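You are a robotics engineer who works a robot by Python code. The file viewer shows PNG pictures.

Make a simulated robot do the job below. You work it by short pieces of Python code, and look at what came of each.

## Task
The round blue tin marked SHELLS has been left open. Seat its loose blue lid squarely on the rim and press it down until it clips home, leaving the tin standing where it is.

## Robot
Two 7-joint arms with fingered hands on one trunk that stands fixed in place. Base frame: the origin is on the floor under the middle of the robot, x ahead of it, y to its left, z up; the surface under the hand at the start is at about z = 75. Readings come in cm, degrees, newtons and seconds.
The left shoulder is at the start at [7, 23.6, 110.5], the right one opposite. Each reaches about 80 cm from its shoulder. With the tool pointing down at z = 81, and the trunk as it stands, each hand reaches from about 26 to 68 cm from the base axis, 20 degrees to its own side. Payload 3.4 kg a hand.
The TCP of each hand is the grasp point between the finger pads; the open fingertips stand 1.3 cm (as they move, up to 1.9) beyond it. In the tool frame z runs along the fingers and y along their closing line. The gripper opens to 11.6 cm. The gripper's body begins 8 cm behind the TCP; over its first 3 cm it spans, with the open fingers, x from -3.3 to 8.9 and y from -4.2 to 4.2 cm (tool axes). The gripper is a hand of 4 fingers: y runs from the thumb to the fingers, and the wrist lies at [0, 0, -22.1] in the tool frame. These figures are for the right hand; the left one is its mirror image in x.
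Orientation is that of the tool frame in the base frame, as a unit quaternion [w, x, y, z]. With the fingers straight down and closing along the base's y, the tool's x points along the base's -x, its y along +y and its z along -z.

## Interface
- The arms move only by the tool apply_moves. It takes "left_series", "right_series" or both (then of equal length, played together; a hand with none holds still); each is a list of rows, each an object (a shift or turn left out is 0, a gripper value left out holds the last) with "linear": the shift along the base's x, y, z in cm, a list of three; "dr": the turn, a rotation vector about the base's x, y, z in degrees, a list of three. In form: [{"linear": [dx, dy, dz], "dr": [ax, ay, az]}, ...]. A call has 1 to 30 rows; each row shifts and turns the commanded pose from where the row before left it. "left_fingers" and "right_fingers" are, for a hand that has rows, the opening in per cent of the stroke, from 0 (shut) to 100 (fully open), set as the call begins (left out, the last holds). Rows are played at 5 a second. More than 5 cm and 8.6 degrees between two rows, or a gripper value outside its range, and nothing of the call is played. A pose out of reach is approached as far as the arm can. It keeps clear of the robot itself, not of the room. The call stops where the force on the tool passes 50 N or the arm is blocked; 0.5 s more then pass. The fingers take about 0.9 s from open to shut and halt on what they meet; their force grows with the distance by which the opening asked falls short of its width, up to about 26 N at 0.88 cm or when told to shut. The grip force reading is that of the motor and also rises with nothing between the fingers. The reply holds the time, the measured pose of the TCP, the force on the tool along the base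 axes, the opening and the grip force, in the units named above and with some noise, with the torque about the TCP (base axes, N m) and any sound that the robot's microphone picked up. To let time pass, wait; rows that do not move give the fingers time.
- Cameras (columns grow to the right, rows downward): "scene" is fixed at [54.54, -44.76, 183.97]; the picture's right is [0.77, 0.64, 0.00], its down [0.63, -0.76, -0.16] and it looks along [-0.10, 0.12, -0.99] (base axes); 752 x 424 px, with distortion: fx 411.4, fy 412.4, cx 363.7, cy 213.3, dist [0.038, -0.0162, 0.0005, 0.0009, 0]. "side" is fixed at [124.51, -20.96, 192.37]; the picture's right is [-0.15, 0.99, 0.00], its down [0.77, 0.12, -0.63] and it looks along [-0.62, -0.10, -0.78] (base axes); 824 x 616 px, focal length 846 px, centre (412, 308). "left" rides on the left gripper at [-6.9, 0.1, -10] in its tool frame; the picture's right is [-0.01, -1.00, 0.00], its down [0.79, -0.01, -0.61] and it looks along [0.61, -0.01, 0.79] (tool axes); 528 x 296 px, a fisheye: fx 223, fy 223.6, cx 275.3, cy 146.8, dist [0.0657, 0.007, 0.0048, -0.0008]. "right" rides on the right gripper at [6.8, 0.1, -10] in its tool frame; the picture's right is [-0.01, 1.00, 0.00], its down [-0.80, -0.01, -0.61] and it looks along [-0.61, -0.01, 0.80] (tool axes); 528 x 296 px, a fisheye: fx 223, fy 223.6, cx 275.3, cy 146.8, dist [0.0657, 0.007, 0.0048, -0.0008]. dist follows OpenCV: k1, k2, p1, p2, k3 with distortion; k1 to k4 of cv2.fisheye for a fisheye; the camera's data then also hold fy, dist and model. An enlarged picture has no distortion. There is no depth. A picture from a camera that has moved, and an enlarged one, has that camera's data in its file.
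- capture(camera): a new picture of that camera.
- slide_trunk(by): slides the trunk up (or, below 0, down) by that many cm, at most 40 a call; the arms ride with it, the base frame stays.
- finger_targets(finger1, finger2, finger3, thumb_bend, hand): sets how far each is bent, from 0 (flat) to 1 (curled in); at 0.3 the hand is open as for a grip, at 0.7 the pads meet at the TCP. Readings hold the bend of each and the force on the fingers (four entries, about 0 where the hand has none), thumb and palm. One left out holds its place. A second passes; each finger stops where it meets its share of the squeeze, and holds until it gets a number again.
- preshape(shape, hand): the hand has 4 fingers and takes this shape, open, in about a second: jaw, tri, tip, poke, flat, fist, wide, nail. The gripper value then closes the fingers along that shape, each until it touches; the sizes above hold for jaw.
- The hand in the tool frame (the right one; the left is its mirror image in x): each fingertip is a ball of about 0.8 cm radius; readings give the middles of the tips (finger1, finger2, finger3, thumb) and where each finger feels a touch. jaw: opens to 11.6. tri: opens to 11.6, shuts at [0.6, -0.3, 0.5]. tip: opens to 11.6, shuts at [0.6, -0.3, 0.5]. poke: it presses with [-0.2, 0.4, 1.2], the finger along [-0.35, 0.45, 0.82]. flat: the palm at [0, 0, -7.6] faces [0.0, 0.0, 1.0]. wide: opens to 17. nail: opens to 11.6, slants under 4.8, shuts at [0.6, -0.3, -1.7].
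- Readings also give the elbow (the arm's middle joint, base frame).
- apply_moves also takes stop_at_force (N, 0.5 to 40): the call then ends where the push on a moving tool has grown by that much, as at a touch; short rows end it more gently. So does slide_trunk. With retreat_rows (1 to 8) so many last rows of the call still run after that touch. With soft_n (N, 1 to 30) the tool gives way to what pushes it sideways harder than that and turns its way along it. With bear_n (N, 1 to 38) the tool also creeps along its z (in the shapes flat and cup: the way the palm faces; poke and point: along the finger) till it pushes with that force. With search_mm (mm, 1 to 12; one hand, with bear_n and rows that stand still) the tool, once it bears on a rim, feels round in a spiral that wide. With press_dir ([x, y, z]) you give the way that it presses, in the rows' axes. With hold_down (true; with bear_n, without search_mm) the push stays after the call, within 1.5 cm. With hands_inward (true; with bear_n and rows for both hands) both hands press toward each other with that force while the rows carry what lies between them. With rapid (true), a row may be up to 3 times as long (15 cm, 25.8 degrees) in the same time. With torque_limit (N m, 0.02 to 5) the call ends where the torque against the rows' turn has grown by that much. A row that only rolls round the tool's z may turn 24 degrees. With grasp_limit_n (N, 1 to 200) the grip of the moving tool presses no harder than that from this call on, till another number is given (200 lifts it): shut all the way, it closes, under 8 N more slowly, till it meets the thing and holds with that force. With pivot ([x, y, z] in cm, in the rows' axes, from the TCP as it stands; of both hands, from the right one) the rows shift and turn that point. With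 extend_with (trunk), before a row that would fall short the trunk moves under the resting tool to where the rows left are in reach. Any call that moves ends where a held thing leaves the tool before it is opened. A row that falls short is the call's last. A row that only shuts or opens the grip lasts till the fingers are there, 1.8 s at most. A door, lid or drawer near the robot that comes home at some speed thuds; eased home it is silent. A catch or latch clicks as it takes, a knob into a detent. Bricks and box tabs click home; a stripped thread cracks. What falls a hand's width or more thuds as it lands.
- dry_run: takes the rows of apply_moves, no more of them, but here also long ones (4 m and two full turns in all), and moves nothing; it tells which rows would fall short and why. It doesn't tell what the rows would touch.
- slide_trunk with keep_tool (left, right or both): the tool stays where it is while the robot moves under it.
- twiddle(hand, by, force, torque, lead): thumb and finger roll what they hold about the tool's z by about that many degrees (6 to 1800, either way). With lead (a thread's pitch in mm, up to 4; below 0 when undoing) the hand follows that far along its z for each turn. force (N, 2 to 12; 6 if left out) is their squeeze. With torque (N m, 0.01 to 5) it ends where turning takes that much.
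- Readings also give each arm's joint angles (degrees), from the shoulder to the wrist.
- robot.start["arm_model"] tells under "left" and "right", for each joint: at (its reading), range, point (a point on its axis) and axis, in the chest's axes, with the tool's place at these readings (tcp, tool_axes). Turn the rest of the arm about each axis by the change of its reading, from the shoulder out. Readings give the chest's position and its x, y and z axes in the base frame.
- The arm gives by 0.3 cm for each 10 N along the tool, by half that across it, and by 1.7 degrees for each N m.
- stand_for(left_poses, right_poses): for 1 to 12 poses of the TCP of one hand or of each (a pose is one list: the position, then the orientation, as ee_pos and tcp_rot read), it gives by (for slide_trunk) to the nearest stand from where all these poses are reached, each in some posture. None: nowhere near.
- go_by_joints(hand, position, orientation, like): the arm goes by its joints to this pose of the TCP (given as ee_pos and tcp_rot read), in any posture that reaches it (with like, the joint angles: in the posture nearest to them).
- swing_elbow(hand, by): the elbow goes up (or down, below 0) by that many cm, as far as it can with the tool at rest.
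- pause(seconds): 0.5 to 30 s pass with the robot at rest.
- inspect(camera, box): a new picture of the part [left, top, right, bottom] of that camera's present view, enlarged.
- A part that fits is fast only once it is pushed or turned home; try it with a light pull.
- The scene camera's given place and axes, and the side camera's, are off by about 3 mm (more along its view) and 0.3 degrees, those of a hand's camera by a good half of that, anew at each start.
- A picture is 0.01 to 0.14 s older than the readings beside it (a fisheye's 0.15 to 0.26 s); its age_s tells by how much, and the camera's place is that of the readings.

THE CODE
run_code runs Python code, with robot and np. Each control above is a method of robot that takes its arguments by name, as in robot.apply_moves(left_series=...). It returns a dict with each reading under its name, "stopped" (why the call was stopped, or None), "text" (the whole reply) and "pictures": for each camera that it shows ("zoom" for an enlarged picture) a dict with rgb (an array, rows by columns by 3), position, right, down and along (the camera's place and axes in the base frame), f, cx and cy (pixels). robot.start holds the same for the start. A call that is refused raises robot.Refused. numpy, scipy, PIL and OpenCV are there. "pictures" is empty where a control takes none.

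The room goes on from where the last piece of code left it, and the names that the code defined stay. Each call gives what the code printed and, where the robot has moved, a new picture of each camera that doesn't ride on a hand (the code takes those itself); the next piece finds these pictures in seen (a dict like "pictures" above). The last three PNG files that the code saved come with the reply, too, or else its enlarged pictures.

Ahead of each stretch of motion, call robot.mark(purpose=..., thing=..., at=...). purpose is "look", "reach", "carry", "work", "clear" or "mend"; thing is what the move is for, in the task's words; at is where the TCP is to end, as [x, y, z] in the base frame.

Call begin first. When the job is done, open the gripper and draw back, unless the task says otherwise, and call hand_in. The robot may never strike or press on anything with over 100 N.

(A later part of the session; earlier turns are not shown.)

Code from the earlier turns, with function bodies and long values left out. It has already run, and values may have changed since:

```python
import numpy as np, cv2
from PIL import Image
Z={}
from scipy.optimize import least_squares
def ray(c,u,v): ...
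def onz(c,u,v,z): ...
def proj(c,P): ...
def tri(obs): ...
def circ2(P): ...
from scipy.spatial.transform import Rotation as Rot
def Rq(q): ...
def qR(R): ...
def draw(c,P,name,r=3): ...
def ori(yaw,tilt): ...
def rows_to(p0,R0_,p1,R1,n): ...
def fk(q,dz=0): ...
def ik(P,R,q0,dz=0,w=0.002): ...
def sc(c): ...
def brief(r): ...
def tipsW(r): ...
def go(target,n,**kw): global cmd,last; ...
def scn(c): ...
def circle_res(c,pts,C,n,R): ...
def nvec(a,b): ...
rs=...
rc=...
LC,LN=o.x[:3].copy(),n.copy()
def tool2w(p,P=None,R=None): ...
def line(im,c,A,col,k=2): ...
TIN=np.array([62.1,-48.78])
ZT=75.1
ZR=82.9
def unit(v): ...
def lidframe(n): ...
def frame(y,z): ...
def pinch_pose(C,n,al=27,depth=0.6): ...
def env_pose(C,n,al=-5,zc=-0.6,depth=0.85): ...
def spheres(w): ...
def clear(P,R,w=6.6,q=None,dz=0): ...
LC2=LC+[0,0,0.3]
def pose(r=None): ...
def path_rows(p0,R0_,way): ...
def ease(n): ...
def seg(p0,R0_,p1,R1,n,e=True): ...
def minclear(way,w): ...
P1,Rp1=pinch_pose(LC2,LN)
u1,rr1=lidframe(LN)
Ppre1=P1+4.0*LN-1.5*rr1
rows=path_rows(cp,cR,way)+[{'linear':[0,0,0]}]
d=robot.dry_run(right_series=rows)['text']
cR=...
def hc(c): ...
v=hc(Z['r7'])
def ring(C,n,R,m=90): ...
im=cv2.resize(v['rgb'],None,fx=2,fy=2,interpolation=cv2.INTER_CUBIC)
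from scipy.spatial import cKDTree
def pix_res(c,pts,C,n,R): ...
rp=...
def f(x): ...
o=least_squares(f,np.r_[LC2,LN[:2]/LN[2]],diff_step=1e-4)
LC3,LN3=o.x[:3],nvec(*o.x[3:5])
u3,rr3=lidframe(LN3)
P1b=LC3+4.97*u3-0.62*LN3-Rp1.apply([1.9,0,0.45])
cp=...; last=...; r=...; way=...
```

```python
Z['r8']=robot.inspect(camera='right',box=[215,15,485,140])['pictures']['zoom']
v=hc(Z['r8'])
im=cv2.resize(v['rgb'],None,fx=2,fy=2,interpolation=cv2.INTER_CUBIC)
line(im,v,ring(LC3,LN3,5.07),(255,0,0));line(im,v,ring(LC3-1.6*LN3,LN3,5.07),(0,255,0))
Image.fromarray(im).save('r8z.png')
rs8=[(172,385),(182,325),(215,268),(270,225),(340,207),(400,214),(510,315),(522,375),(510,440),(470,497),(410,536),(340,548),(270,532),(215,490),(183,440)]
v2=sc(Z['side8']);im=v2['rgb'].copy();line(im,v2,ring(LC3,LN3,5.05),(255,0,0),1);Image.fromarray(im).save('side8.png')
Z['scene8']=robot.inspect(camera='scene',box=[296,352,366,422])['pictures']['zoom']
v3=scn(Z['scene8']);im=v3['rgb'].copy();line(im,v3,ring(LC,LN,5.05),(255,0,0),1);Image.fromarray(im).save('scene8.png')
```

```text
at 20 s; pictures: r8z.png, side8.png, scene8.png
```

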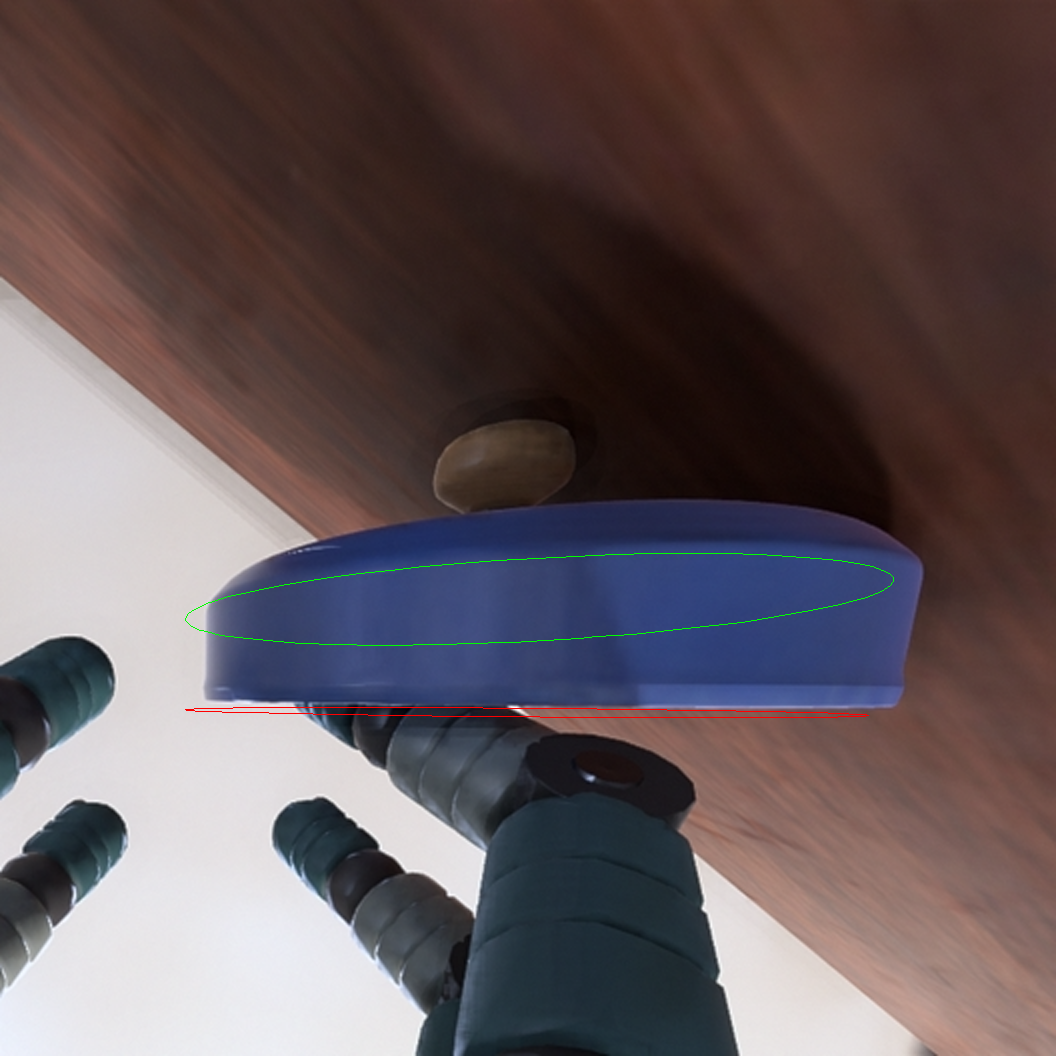

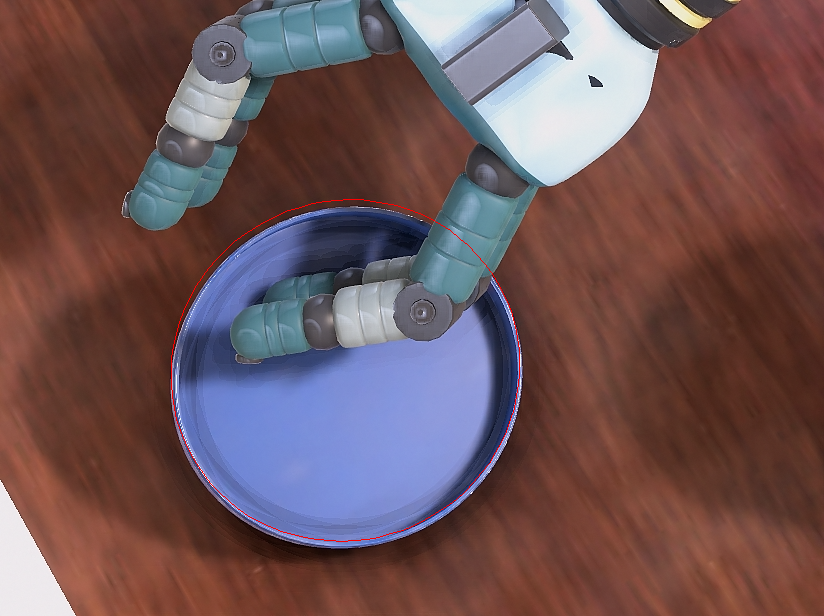

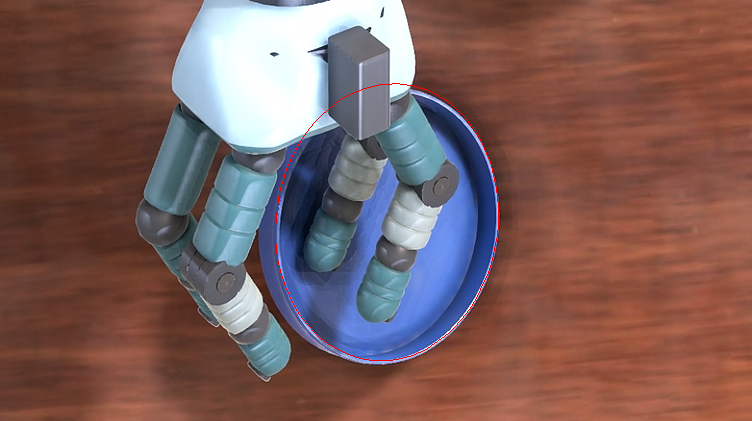

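```python
dp=-0.25*LN3-0.15*u3
rows=[{'linear':[float(x) for x in dp]}]+[{'linear':[0,0,0]}]*6
last=r=robot.apply_moves(right_series=rows,right_fingers=0,grasp_limit_n=200);cp=cp+dp
brief(r)
def look(tag,box_r=[215,15,485,140],box_s=[115,370,245,490]):
    Z['r'+tag]=robot.inspect(camera='right',box=box_r)['pictures']['zoom']
    Image.fromarray(cv2.resize(Z['r'+tag]['rgb'],None,fx=2,fy=2,interpolation=cv2.INTER_CUBIC)).save('r'+tag+'.png')
    Z['side'+tag]=robot.inspect(camera='side',box=box_s)['pictures']['zoom'];Image.fromarray(Z['side'+tag]['rgb']).save('side'+tag+'.png')
look('9')
```

```text
time 21.7
stopped None
right_ee_pos [63.8, -71.54, 82.73]
right_tcp_rot [0.399, 0.095, 0.823, -0.394]
right_force [0.2, -1.6, 1.6]
right_moment [-0.03, -0.02, -0.05]
right_gripper_width 0.0
right_grip_force 26.0
right_bend [0.71, 0.72, 0.72, 0.72]
right_finger forces [23.8, 0.0, 0.0, 0.0, 24.8, 0.0]
right_fingertips [[1.86, 0.69, 0.43], [-1.9, 0.52, 0.37], [-1.85, -0.5, 0.33], [1.87, -0.55, 0.43]]
right_joint angles [71.8, 61.4, -78.9, 50.0, 19.3, -39.6, -49.9]
["right joints allow a turn about the tool's z of: [360.0, -150.0]"]
at 22 s; pictures: scene, side, r9.png, side9.png
```

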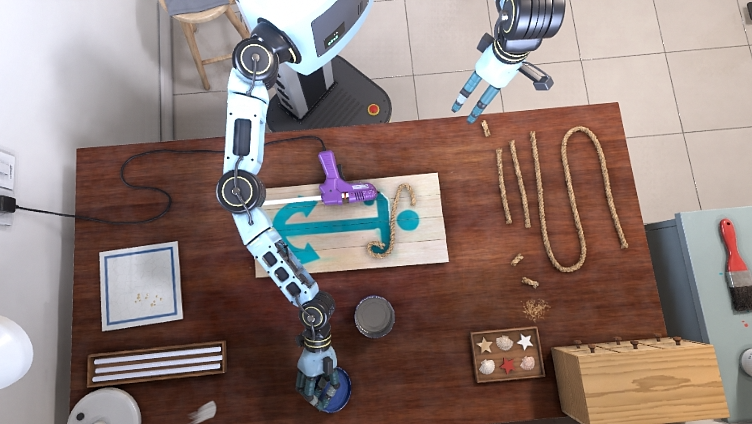

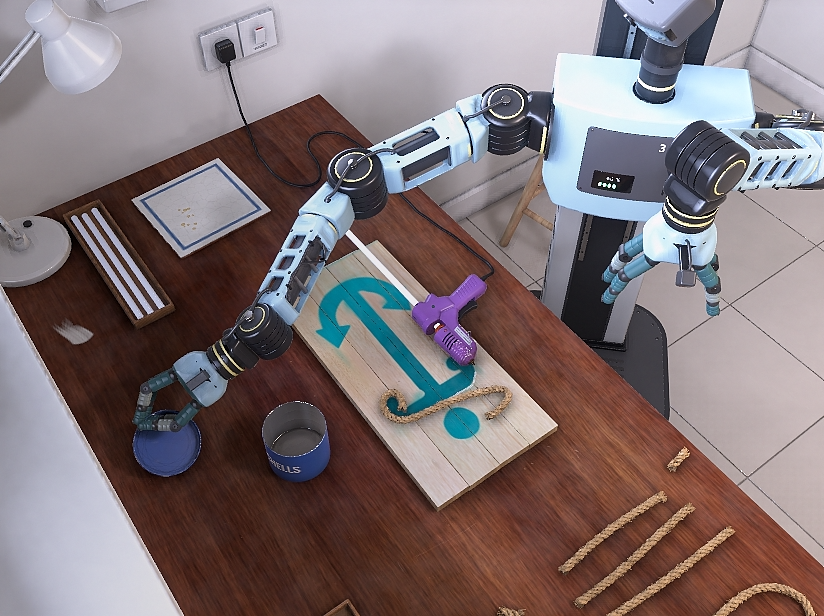

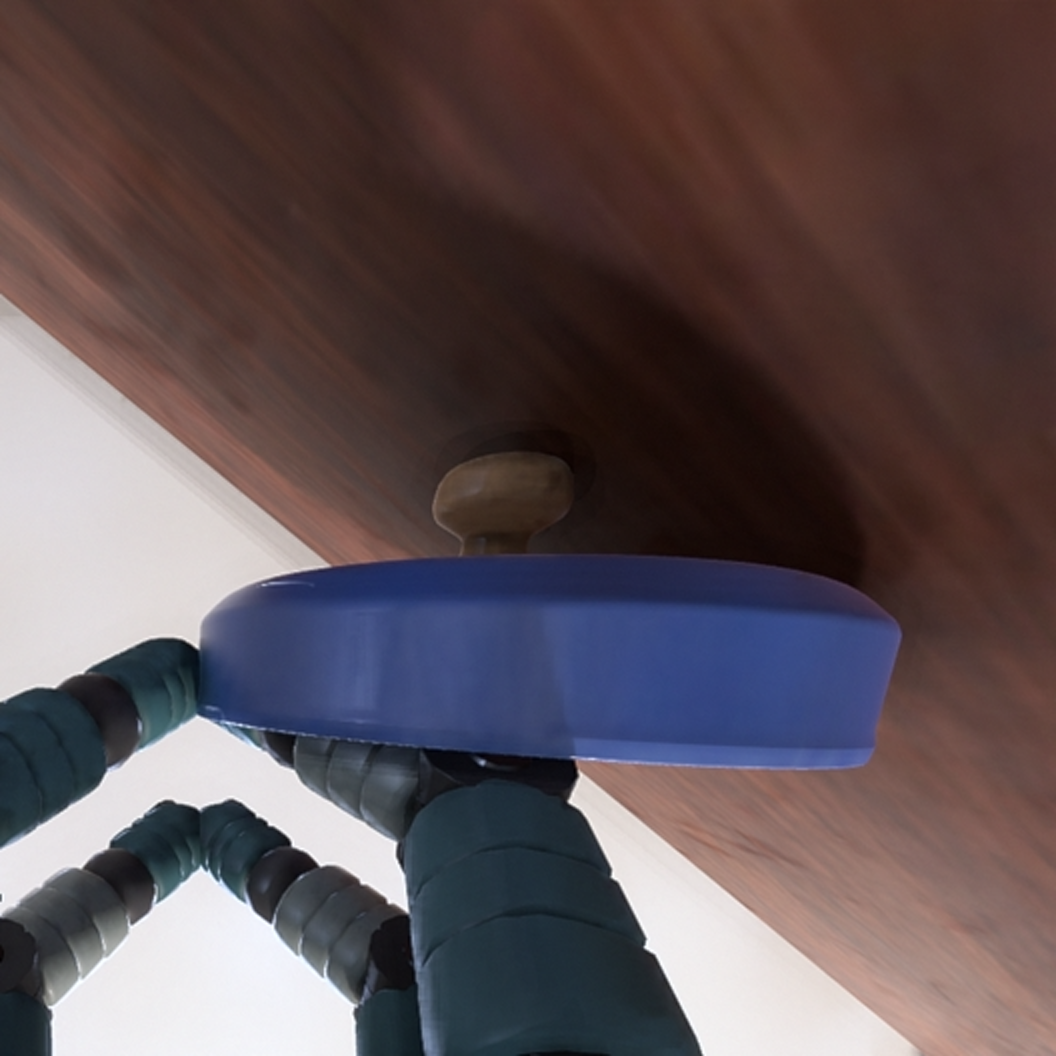

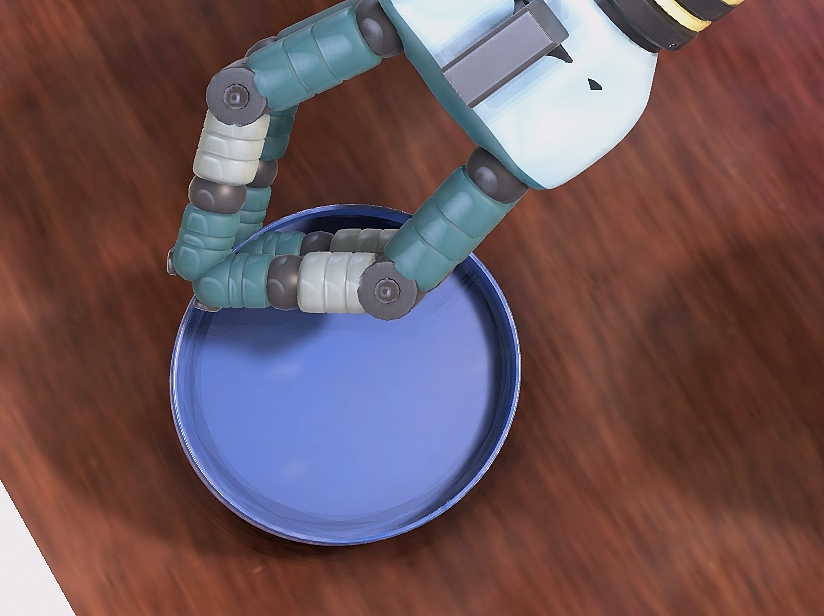

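```python
Cn=np.array([51.0,-63.0,LC3[2]]);DL=-40
off=cp-LC3
way=[]
N=14
for a,k in zip(ease(N),range(1,N+1)):
    Rz=Rot.from_euler('z',DL*a,degrees=True)
    h=0.9*min(1,k/2.0,(N-k)/2.5)+0.2*a
    aa=a if k>1 else 0
    C=LC3+(Cn-LC3)*aa
    Rz=Rot.from_euler('z',DL*aa,degrees=True)
    way.append((C+Rz.apply(off)+[0,0,h],Rz*cR))
print(minclear(way,0.8),way[-1][0])
rows=path_rows(cp,cR,way)+[{'linear':[0,0,0]}]
d=robot.dry_run(right_series=rows)['text'];print(d)
if 'fall short' not in d:
    robot.mark(purpose='mend',thing='blue lid',at=[float(x) for x in way[-1][0]])
    last=r=robot.apply_moves(right_series=rows);cp,cR=way[-1]
    brief(r)
    look('10',box_s=[165,330,295,450])
```

```text
{'table': 3.8, 'tin': 6.0, 'board': 2.4, 'gun': 12.9, 'wall': 6.8} [ 47.87 -64.4   82.8 ]
every row is in reach
right fingertips at the last pose, as now bent (base frame): [[47.2, -64.1, 81.0], [49.4, -65.2, 83.9], [48.6, -65.4, 84.4], [46.3, -64.3, 81.7]]
time 25.0
stopped None
right_ee_pos [47.79, -64.4, 82.89]
right_tcp_rot [0.241, 0.369, 0.741, -0.506]
right_force [0.0, 0.4, -1.4]
right_moment [-0.02, -0.02, 0.0]
right_gripper_width 0.0
right_grip_force 26.4
right_bend [0.71, 0.72, 0.72, 0.72]
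right_finger forces [24.6, 0.1, 0.0, 0.0, 24.4, 0.0]
right_fingertips [[1.86, 0.69, 0.43], [-1.9, 0.52, 0.37], [-1.85, -0.5, 0.33], [1.9, -0.49, 0.3]]
right_joint angles [68.1, 70.3, -78.0, 85.1, 17.8, -100.6, -23.2]
["right joints allow a turn about the tool's z of: [250.0, -150.0]"]
at 25 s; pictures: scene, side, r10.png, side10.png
```

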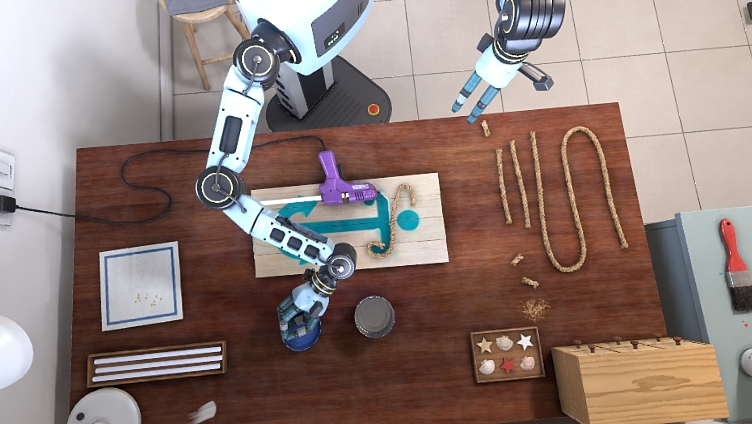

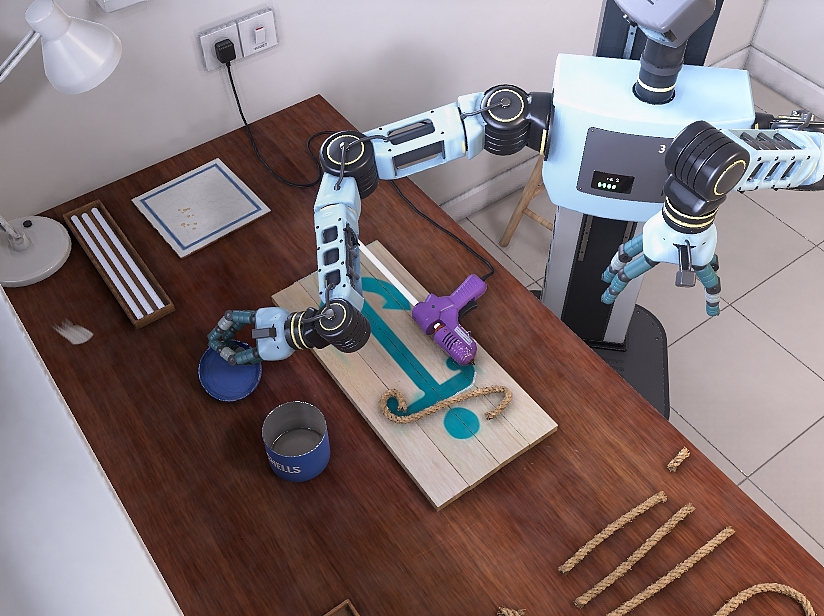

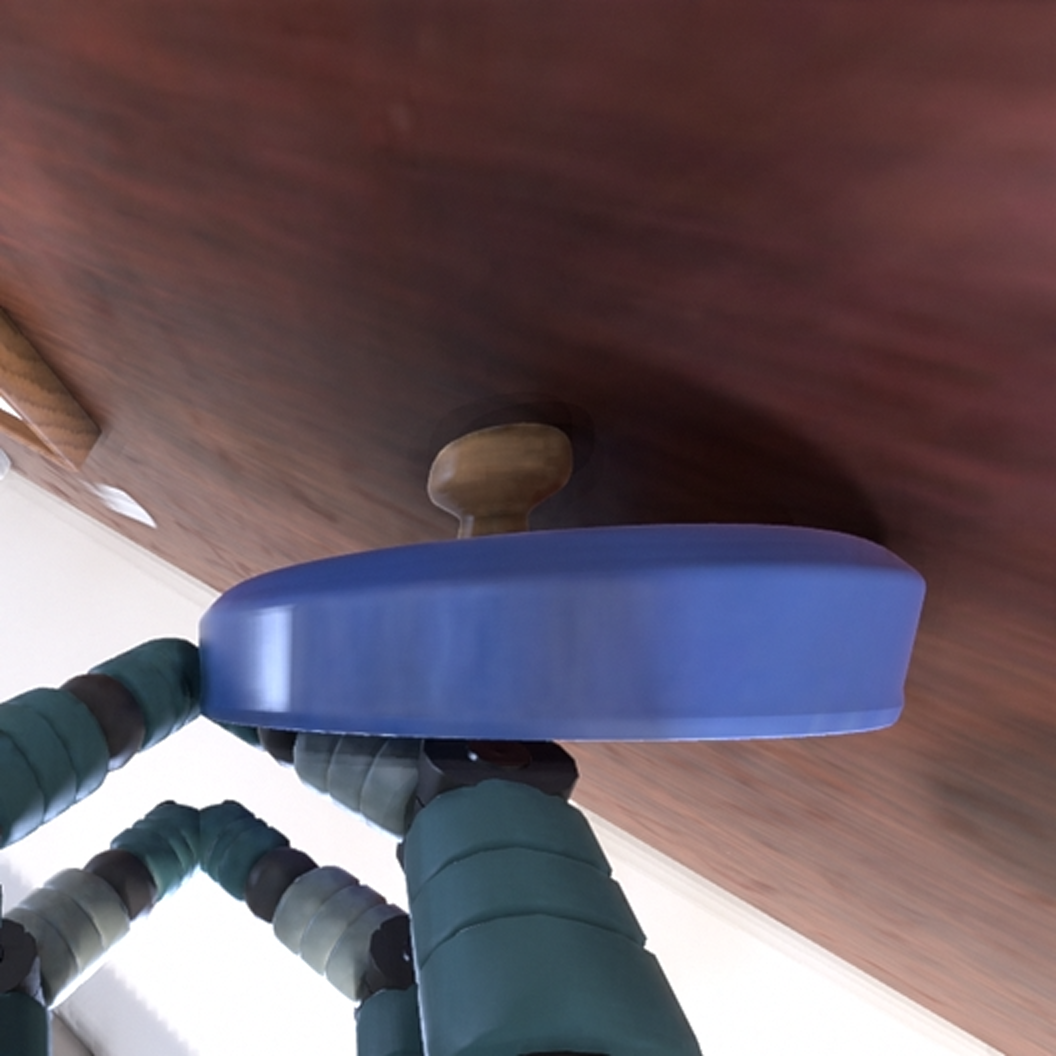

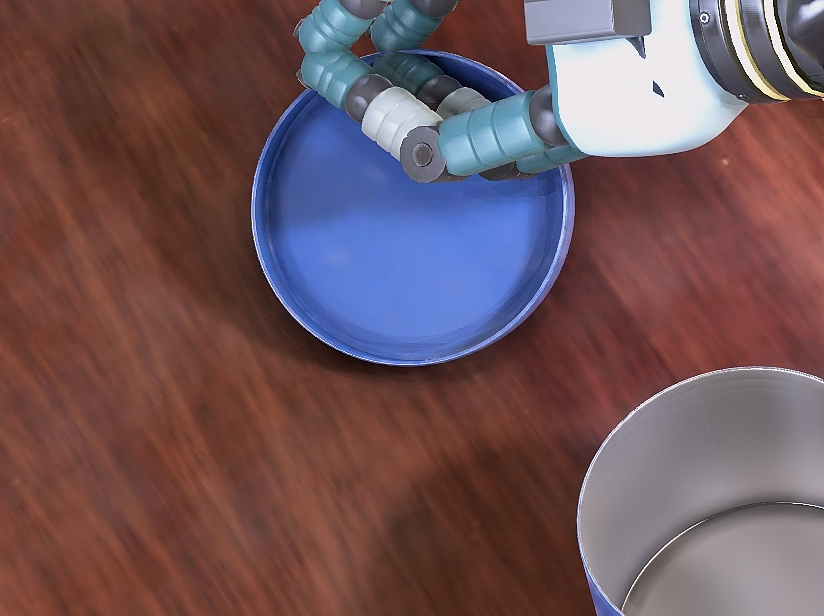

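```python
n2=Rot.from_euler('z',DL,degrees=True).apply(LN3);u2,rr2=lidframe(n2)
Pup=cp+5.5*n2+np.array([0,0,2.0])
robot.mark(purpose='mend',thing='blue lid',at=[float(x) for x in Pup])
last=r=robot.apply_moves(right_series=[{'linear':[0,0,0]}]*2+[{'linear':[float(x) for x in 0.5*n2]}],right_fingers=20);cp=cp+0.5*n2
way=seg(cp,cR,Pup,cR,5)
last=r=robot.apply_moves(right_series=path_rows(cp,cR,way),right_fingers=100);cp=Pup
brief(r)
Z['side11']=robot.inspect(camera='side',box=[180,325,290,420])['pictures']['zoom'];Image.fromarray(Z['side11']['rgb']).save('side11.png')
Z['scene11']=robot.inspect(camera='scene',box=[266,295,336,365])['pictures']['zoom'];Image.fromarray(Z['scene11']['rgb']).save('scene11.png')
R11=robot.capture(camera='right')['pictures']['right']
Image.fromarray(R11['rgb']).resize((1056,592),Image.LANCZOS).save('r11.png')
```

```text
time 28.7
stopped None
right_ee_pos [50.78, -63.62, 89.4]
right_tcp_rot [0.24, 0.37, 0.741, -0.505]
right_force [0.1, 0.0, 0.3]
right_moment [0.01, -0.01, 0.0]
right_gripper_width 11.58
right_grip_force 0.1
right_bend [0.3, 0.3, 0.3, 0.3]
right_finger forces [0.0, 0.0, 0.1, 0.0, 0.1, 0.0]
right_fingertips [[1.88, 6.6, 0.51], [-1.83, 6.63, 0.43], [-1.9, -6.5, 0.46], [1.89, -6.57, 0.51]]
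right_joint angles [78.9, 65.5, -79.4, 79.8, 18.0, -103.7, -31.9]
["right joints allow a turn about the tool's z of: [250.0, -150.0]"]
at 29 s; pictures: scene, side, side11.png, scene11.png, r11.png
```

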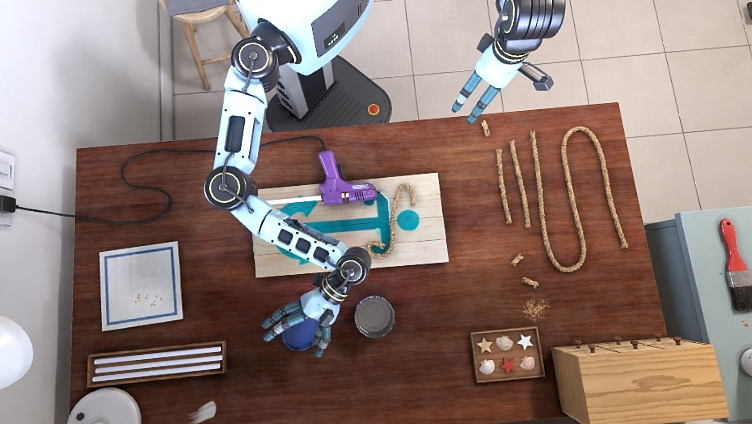

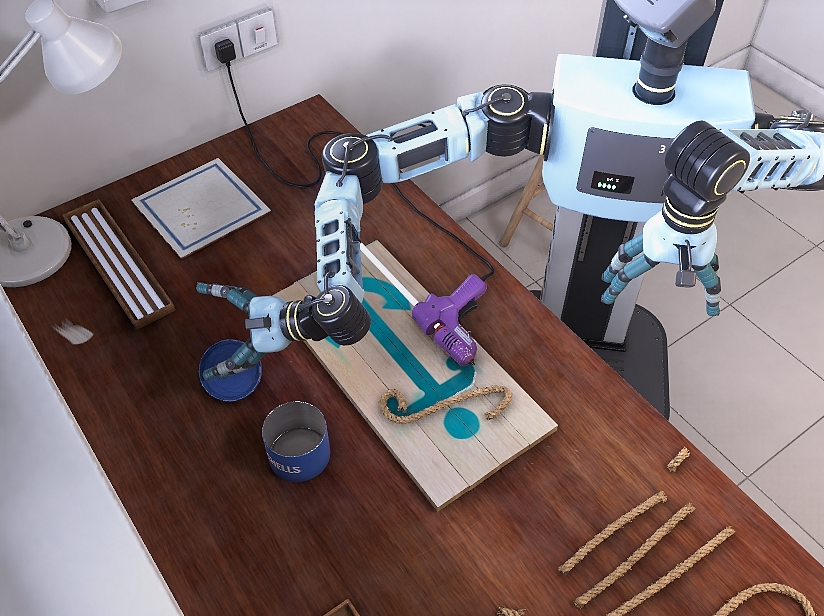

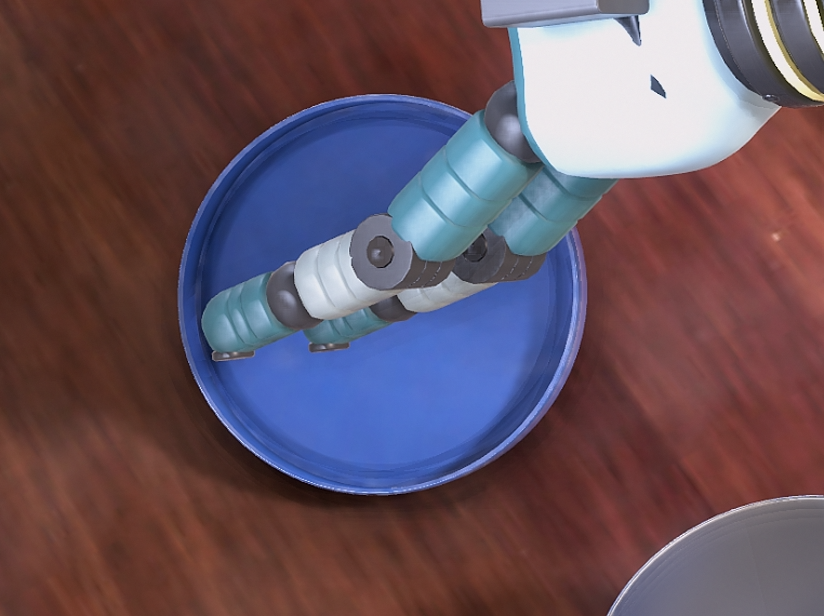

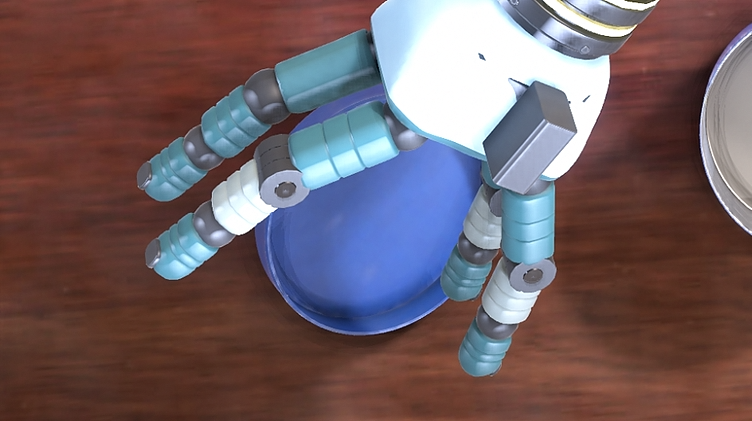

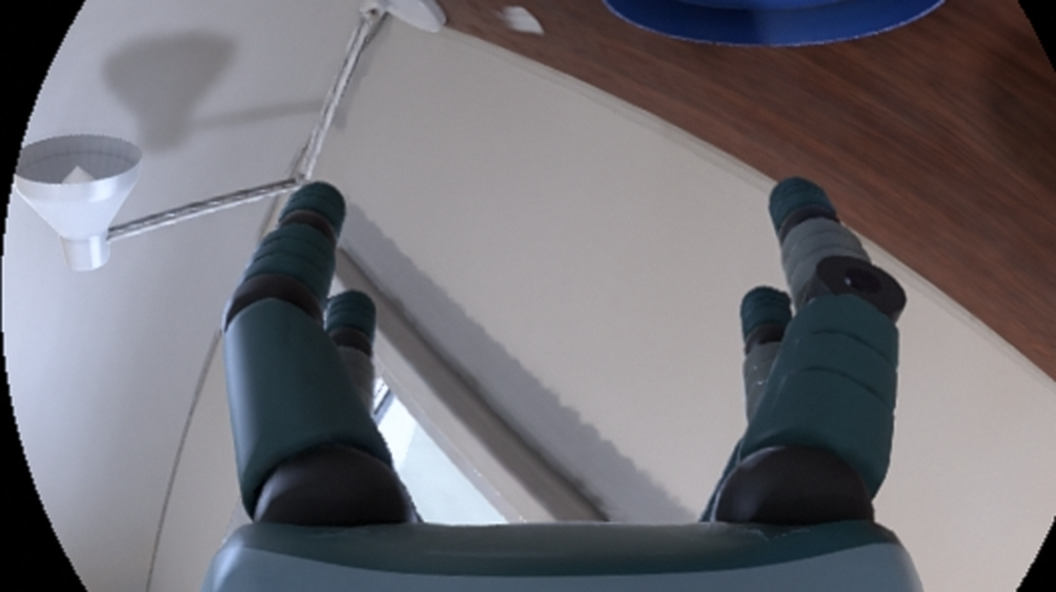

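```python
rs11=[(178,290),(188,235),(220,177),(270,128),(325,101),(380,94),(440,103),(580,280),(575,345),(545,405),(500,452),(440,484),(380,495),(310,482),(250,445),(205,390),(184,340)]
rc11=[(272,262),(285,292),(310,317),(350,333),(390,329),(425,315)]
rh11=np.array([(604,3),(630,22),(690,38),(770,45),(850,39),(910,22),(942,3)])/2
def f(x):
    n=nvec(*x[3:5])
    return np.r_[circle_res(sc(Z['side11']),rs11,x[:3],n,5.03),0.5*np.array(circle_res(scn(Z['scene11']),rc11,x[:3],n,5.03)),pix_res(hc(R11),rh11,x[:3],n,5.0),5*(n[2]-LN3[2]),0.5*(x[2]-LC3[2])]
o=least_squares(f,np.r_[Cn,n2[:2]/n2[2]],diff_step=1e-4)
LC4,LN4=o.x[:3],nvec(*o.x[3:5]);print(LC4,LN4,np.degrees(np.arccos(LN4[2])),np.degrees(np.arctan2(LN4[1],LN4[0])),o.fun.round(2))
def lidclear(P,R,C,n,w=6.6):
    m=99
    for p,rad in spheres(w):
        d=P+R.apply(p)-C;h=d@n;rr=np.linalg.norm(d-h*n)
        m=min(m,np.hypot(max(0,rr-5.08),max(0,h,-1.8-h))-rad)
    return m
DZ=-10
Pe,Re=env_pose(LC4,LN4,al=-7,zc=-0.5,depth=0.9)
u4,rr4=lidframe(LN4)
qn=np.array(last['right_joint angles'])
print('fk check',fk(qn,DZ)[0],last['right_ee_pos'])
for back,up in [(5,3),(4,5),(6,4)]:
  Ppe=Pe+back*u4+up*LN4
  for q0 in ([63,90,-83,62,-15,42,6],[75,90,-95,62,0,42,0]):
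    q1,e=ik(Ppe,Re,np.array(q0,float),DZ);print(back,up,Ppe,q1,round(e,2))
    cs=[]
    for a in np.linspace(0,1,21):
        q=qn*(1-a)+q1*a;p,R_,j=fk(q,DZ);c=clear(p,R_,6.6,q,DZ);c['lid']=lidclear(p,R_,LC4,LN4);cs.append(c)
        if abs(a*4-round(a*4))<1e-6: print('     ',p,j[5])
    print('  ',{k:round(min(c[k] for c in cs),1) for k in cs[0]})
print(Pe,clear(Pe,Re),lidclear(Pe,Re,LC4,LN4))
way=seg(cp,cR,Pe+4*u4+5*LN4,Re,16)
print(robot.dry_run(right_series=path_rows(cp,cR,way))['text'])
```

```text
[ 51.01 -62.67  79.25] [0.57 0.11 0.82] 35.187142370030465 10.814282234965352 [ 0.04  0.03 -0.03 -0.02 -0.   -0.04 -0.07 -0.05  0.01 -0.03 -0.03 -0.01
  0.02 -0.   -0.05 -0.04  0.01  0.02 -0.02 -0.06 -0.05 -0.09 -0.09  0.06
  0.04  0.    0.04  0.05  0.03  0.02 -0.04  0.11]
fk check [ 50.49 -63.4   89.63] [50.78, -63.62, 89.4]
5 3 [ 49.5  -62.96  85.29] [ 62.27 101.29 -77.71  75.58 -20.53  37.56  15.97] 0.0
      [ 50.49 -63.4   89.63] [ 50.87 -42.84  97.87]
      [ 56.39 -69.53  91.06] [ 47.18 -49.96  95.83]
      [ 59.41 -70.33  92.22] [ 42.35 -56.41  94.69]
      [ 57.7  -67.19  90.12] [ 36.63 -62.03  94.62]
      [ 49.5  -62.96  85.29] [ 30.33 -66.62  95.76]
   {'table': 6.6, 'tin': 7.1, 'board': 6.5, 'gun': 11.9, 'wall': 10.0, 'lid': np.float64(1.3)}
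5 3 [ 49.5  -62.96  85.29] [ 69.25 101.06 -82.92  75.58 -23.75  38.03  17.85] 0.0
      [ 50.49 -63.4   89.63] [ 50.87 -42.84  97.87]
      [ 56.65 -69.49  92.03] [ 47.29 -49.88  96.33]
      [ 59.79 -70.1   93.58] [ 42.55 -56.31  95.39]
      [ 58.02 -66.94  91.08] [ 36.83 -61.95  95.18]
      [ 49.5  -62.96  85.29] [ 30.33 -66.62  95.76]
   {'table': 6.6, 'tin': 7.1, 'board': 6.5, 'gun': 12.3, 'wall': 10.0, 'lid': np.float64(2.0)}
4 5 [ 51.43 -62.59  86.34] [ 63.05  98.26 -74.7   73.53 -26.83  38.15  21.63] 0.0
      [ 50.49 -63.4   89.63] [ 50.87 -42.84  97.87]
      [ 56.99 -69.32  92.09] [ 47.56 -49.72  96.29]
      [ 60.56 -69.72  94.08] [ 43.2  -56.03  95.48]
      [ 59.35 -66.35  92.  ] [ 38.02 -61.6   95.62]
      [ 51.43 -62.59  86.34] [ 32.26 -66.25  96.81]
   {'table': 7.7, 'tin': 6.5, 'board': 8.0, 'gun': 12.2, 'wall': 9.6, 'lid': np.float64(2.1)}
4 5 [ 51.43 -62.59  86.34] [ 72.15  97.99 -82.07  73.53 -29.87  38.71  23.32] 0.0
      [ 50.49 -63.4   89.63] [ 50.87 -42.84  97.87]
      [ 57.28 -69.24  93.19] [ 47.68 -49.62  96.87]
      [ 60.97 -69.4   95.59] [ 43.43 -55.89  96.31]
      [ 59.68 -66.03  93.04] [ 38.24 -61.49  96.28]
      [ 51.43 -62.59  86.34] [ 32.26 -66.25  96.81]
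   {'table': 7.7, 'tin': 6.5, 'board': 8.0, 'gun': 12.4, 'wall': 9.6, 'lid': np.float64(2.7)}
6 4 [ 49.26 -63.01  86.68] [ 61.74 102.38 -75.29  76.27 -22.77  38.59  18.68] 0.0
      [ 50.49 -63.4   89.63] [ 50.87 -42.84  97.87]
      [ 56.39 -69.65  91.58] [ 47.08 -50.07  96.12]
      [ 59.35 -70.4   93.33] [ 42.16 -56.58  95.3 ]
      [ 57.58 -67.15  91.55] [ 36.39 -62.17  95.61]
      [ 49.26 -63.01  86.68] [ 30.09 -66.67  97.15]
   {'table': 8.0, 'tin': 7.4, 'board': 7.6, 'gun': 12.1, 'wall': 10.1, 'lid': np.float64(2.4)}
6 4 [ 49.26 -63.01  86.68] [ 68.4  102.07 -80.1   76.27 -26.06  39.13  20.57] 0.0
      [ 50.49 -63.4   89.63] [ 50.87 -42.84  97.87]
      [ 56.66 -69.59  92.54] [ 47.19 -49.98  96.6 ]
      [ 59.75 -70.13  94.68] [ 42.37 -56.46  95.99]
      [ 57.91 -66.85  92.49] [ 36.59 -62.08  96.15]
      [ 49.26 -63.01  86.68] [ 30.09 -66.67  97.15]
   {'table': 8.0, 'tin': 7.4, 'board': 7.6, 'gun': 12.4, 'wall': 10.1, 'lid': np.float64(3.1)}
[ 51.82 -62.52  79.95] {'table': 1.3, 'tin': 6.7, 'board': 4.5, 'gun': 16.6, 'wall': 16.6} 0.10343971129255203
every row is in reach
right fingertips at the last pose, as now bent (base frame): [[49.7, -56.2, 84.5], [51.5, -55.9, 87.9], [53.9, -68.8, 87.9], [52.2, -69.2, 84.5]]
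at 29 s; pictures: scene, side
```

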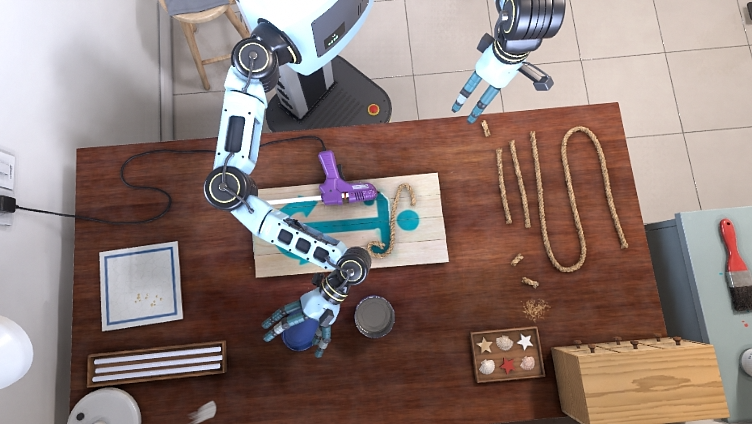

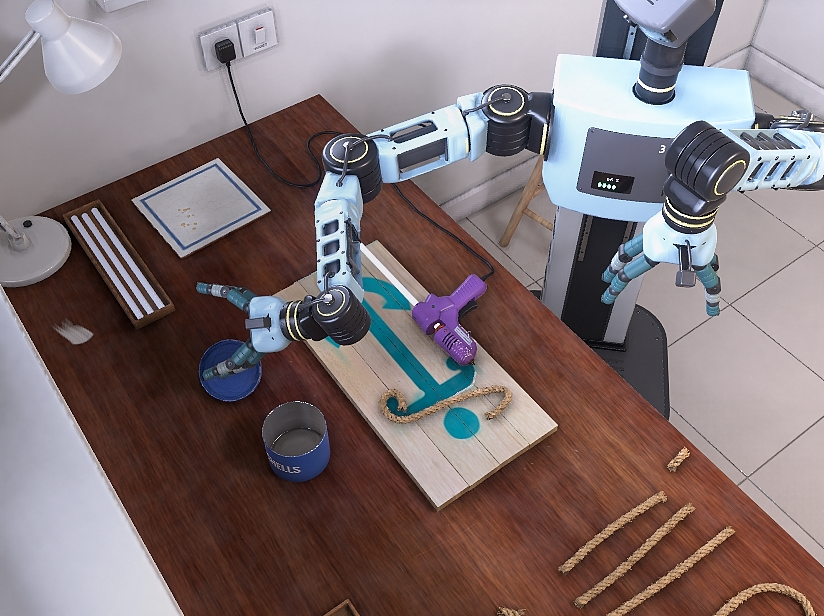

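```python
Ppe=Pe+5*u4+3.5*LN4
q1,e=ik(Ppe,Re,np.array([72,95,-90,70,-15,40,10.]),DZ);print(q1,e)
robot.mark(purpose='mend',thing='blue lid',at=[float(x) for x in Pe])
last=r=robot.go_by_joints(hand='right',position=[float(x) for x in Ppe],orientation=[float(x) for x in qR(Re)],like=[float(x) for x in q1]);cp,cR=Ppe,Re
brief(r)
last=r=robot.preshape(shape='wide',hand='right');brief(r)
Z['side12']=robot.inspect(camera='side',box=[160,270,320,420])['pictures']['zoom'];Image.fromarray(Z['side12']['rgb']).save('side12.png')
Z['scene12']=robot.inspect(camera='scene',box=[256,285,346,375])['pictures']['zoom'];Image.fromarray(Z['scene12']['rgb']).save('scene12.png')
R12=robot.capture(camera='right')['pictures']['right']
Image.fromarray(R12['rgb']).resize((1056,592),Image.LANCZOS).save('r12.png')
```

```text
[ 70.58 100.72 -83.03  75.39 -25.65  38.37  19.52] 0.000566884212436821
time 31.8
stopped None
right_ee_pos [49.76, -62.75, 85.64]
right_tcp_rot [0.51, -0.079, 0.855, 0.049]
right_force [-0.2, 0.2, 0.2]
right_moment [0.04, 0.02, 0.02]
right_gripper_width 11.58
right_grip_force 0.0
right_bend [0.3, 0.3, 0.3, 0.3]
right_finger forces [0.0, 0.0, 0.1, 0.0, 0.1, 0.0]
right_fingertips [[1.88, 6.6, 0.51], [-1.83, 6.63, 0.43], [-1.9, -6.5, 0.46], [1.92, -6.55, 0.42]]
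right_joint angles [68.1, 101.8, -80.6, 76.9, -25.7, 38.0, 20.4]
[]
time 32.7
stopped None
right_ee_pos [49.74, -62.76, 85.66]
right_tcp_rot [0.51, -0.079, 0.855, 0.049]
right_force [0.5, -0.1, -0.2]
right_moment [-0.03, 0.01, 0.0]
right_gripper_width 16.93
right_grip_force 0.0
right_bend [0.0, 0.0, 0.0, 0.0]
right_finger forces [0.1, 0.0, 0.1, 0.1, 0.1, 0.0]
right_fingertips [[1.89, 9.28, -1.3], [-1.91, 9.42, -1.39], [-1.88, -9.29, -1.32], [1.86, -9.34, -1.32]]
right_joint angles [68.1, 101.8, -80.6, 76.9, -25.7, 37.9, 20.4]
[]
at 33 s; pictures: scene, side, side12.png, scene12.png, r12.png
```

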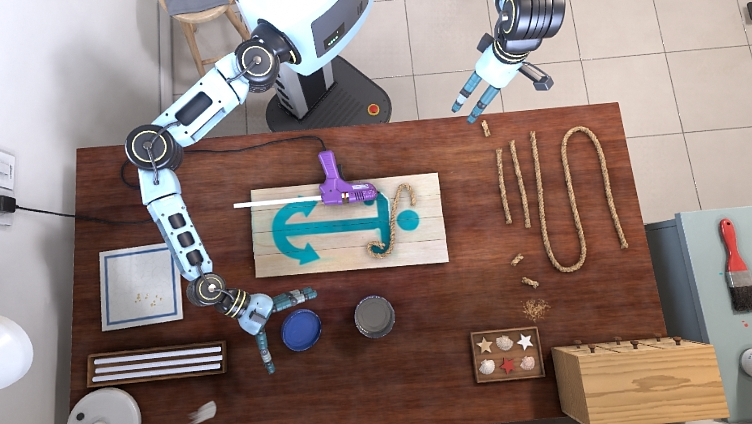

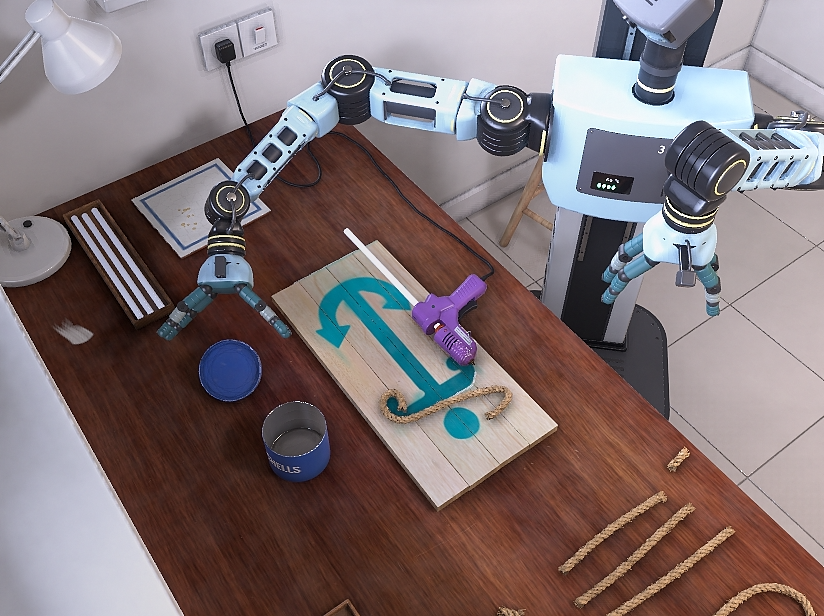

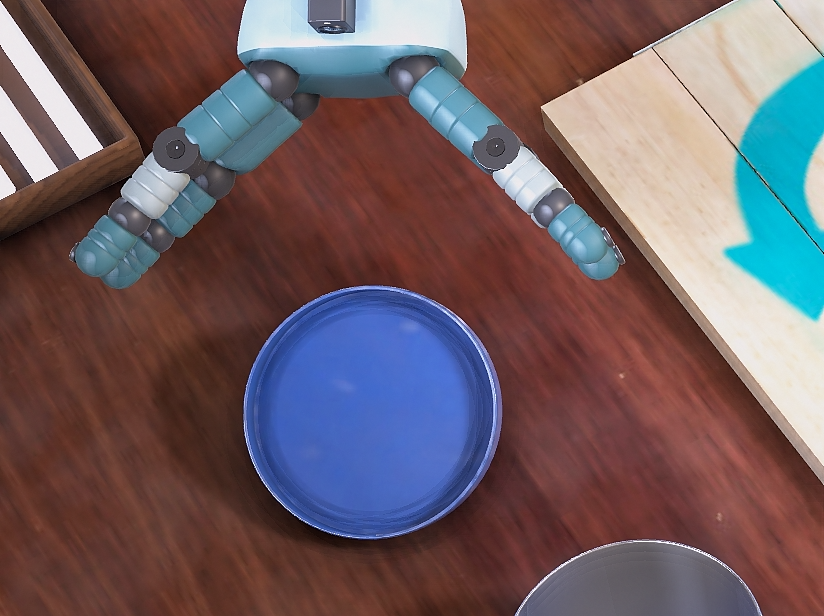

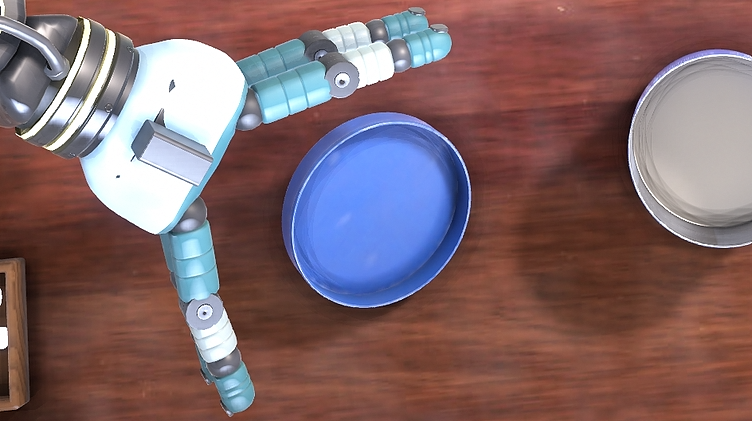

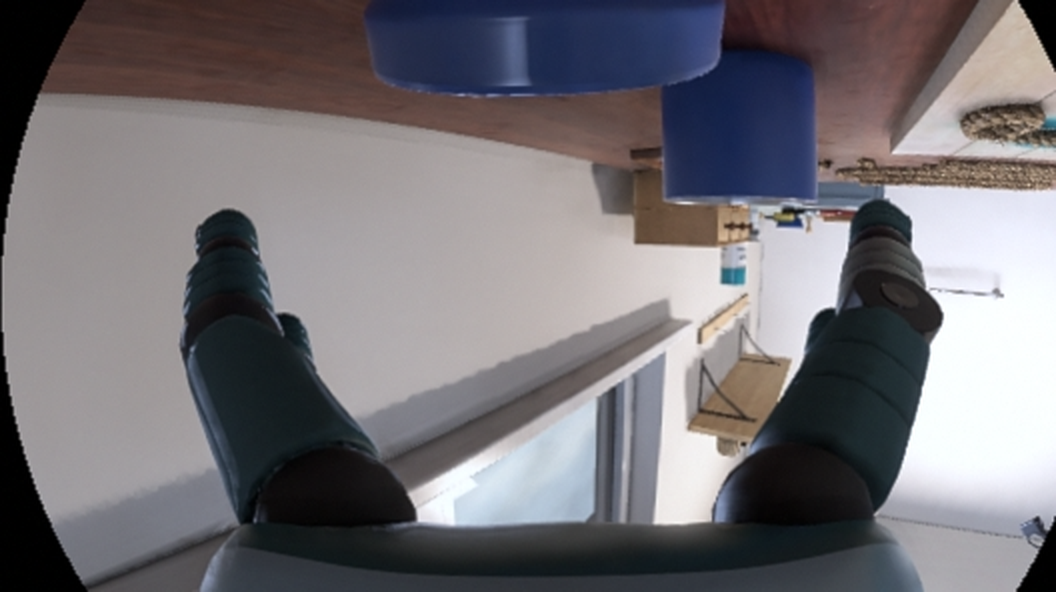

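```python
Z['r12l']=robot.inspect(camera='right',box=[175,0,370,70])['pictures']['zoom']
Z['r12t']=robot.inspect(camera='right',box=[322,15,420,112])['pictures']['zoom']
Z['side12']=robot.inspect(camera='side',box=[180,325,290,420])['pictures']['zoom']
Z['scene12']=robot.inspect(camera='scene',box=[266,295,336,365])['pictures']['zoom']
v=hc(Z['r12l']);im=cv2.resize(v['rgb'],None,fx=2,fy=2,interpolation=cv2.INTER_CUBIC)
line(im,v,ring(LC4,LN4,5.0),(255,0,0));line(im,v,ring(LC4-1.6*LN4,LN4,5.07),(0,255,0));Image.fromarray(im).save('r12l.png')
v=hc(Z['r12t']);im=cv2.resize(v['rgb'],None,fx=2,fy=2,interpolation=cv2.INTER_CUBIC)
up=np.array([0,0,1.])
line(im,v,ring(np.r_[TIN,ZR],up,4.79),(255,0,0));line(im,v,ring(np.r_[TIN,ZT],up,4.79),(0,255,0));Image.fromarray(im).save('r12t.png')
v=scn(Z['scene12']);im=cv2.resize(v['rgb'],None,fx=2,fy=2,interpolation=cv2.INTER_CUBIC)
line(im,v,ring(LC4,LN4,5.03),(255,0,0));Image.fromarray(im[:,300:1200]).save('scene12.png')
```

```text
at 33 s; pictures: r12l.png, r12t.png, scene12.png
```

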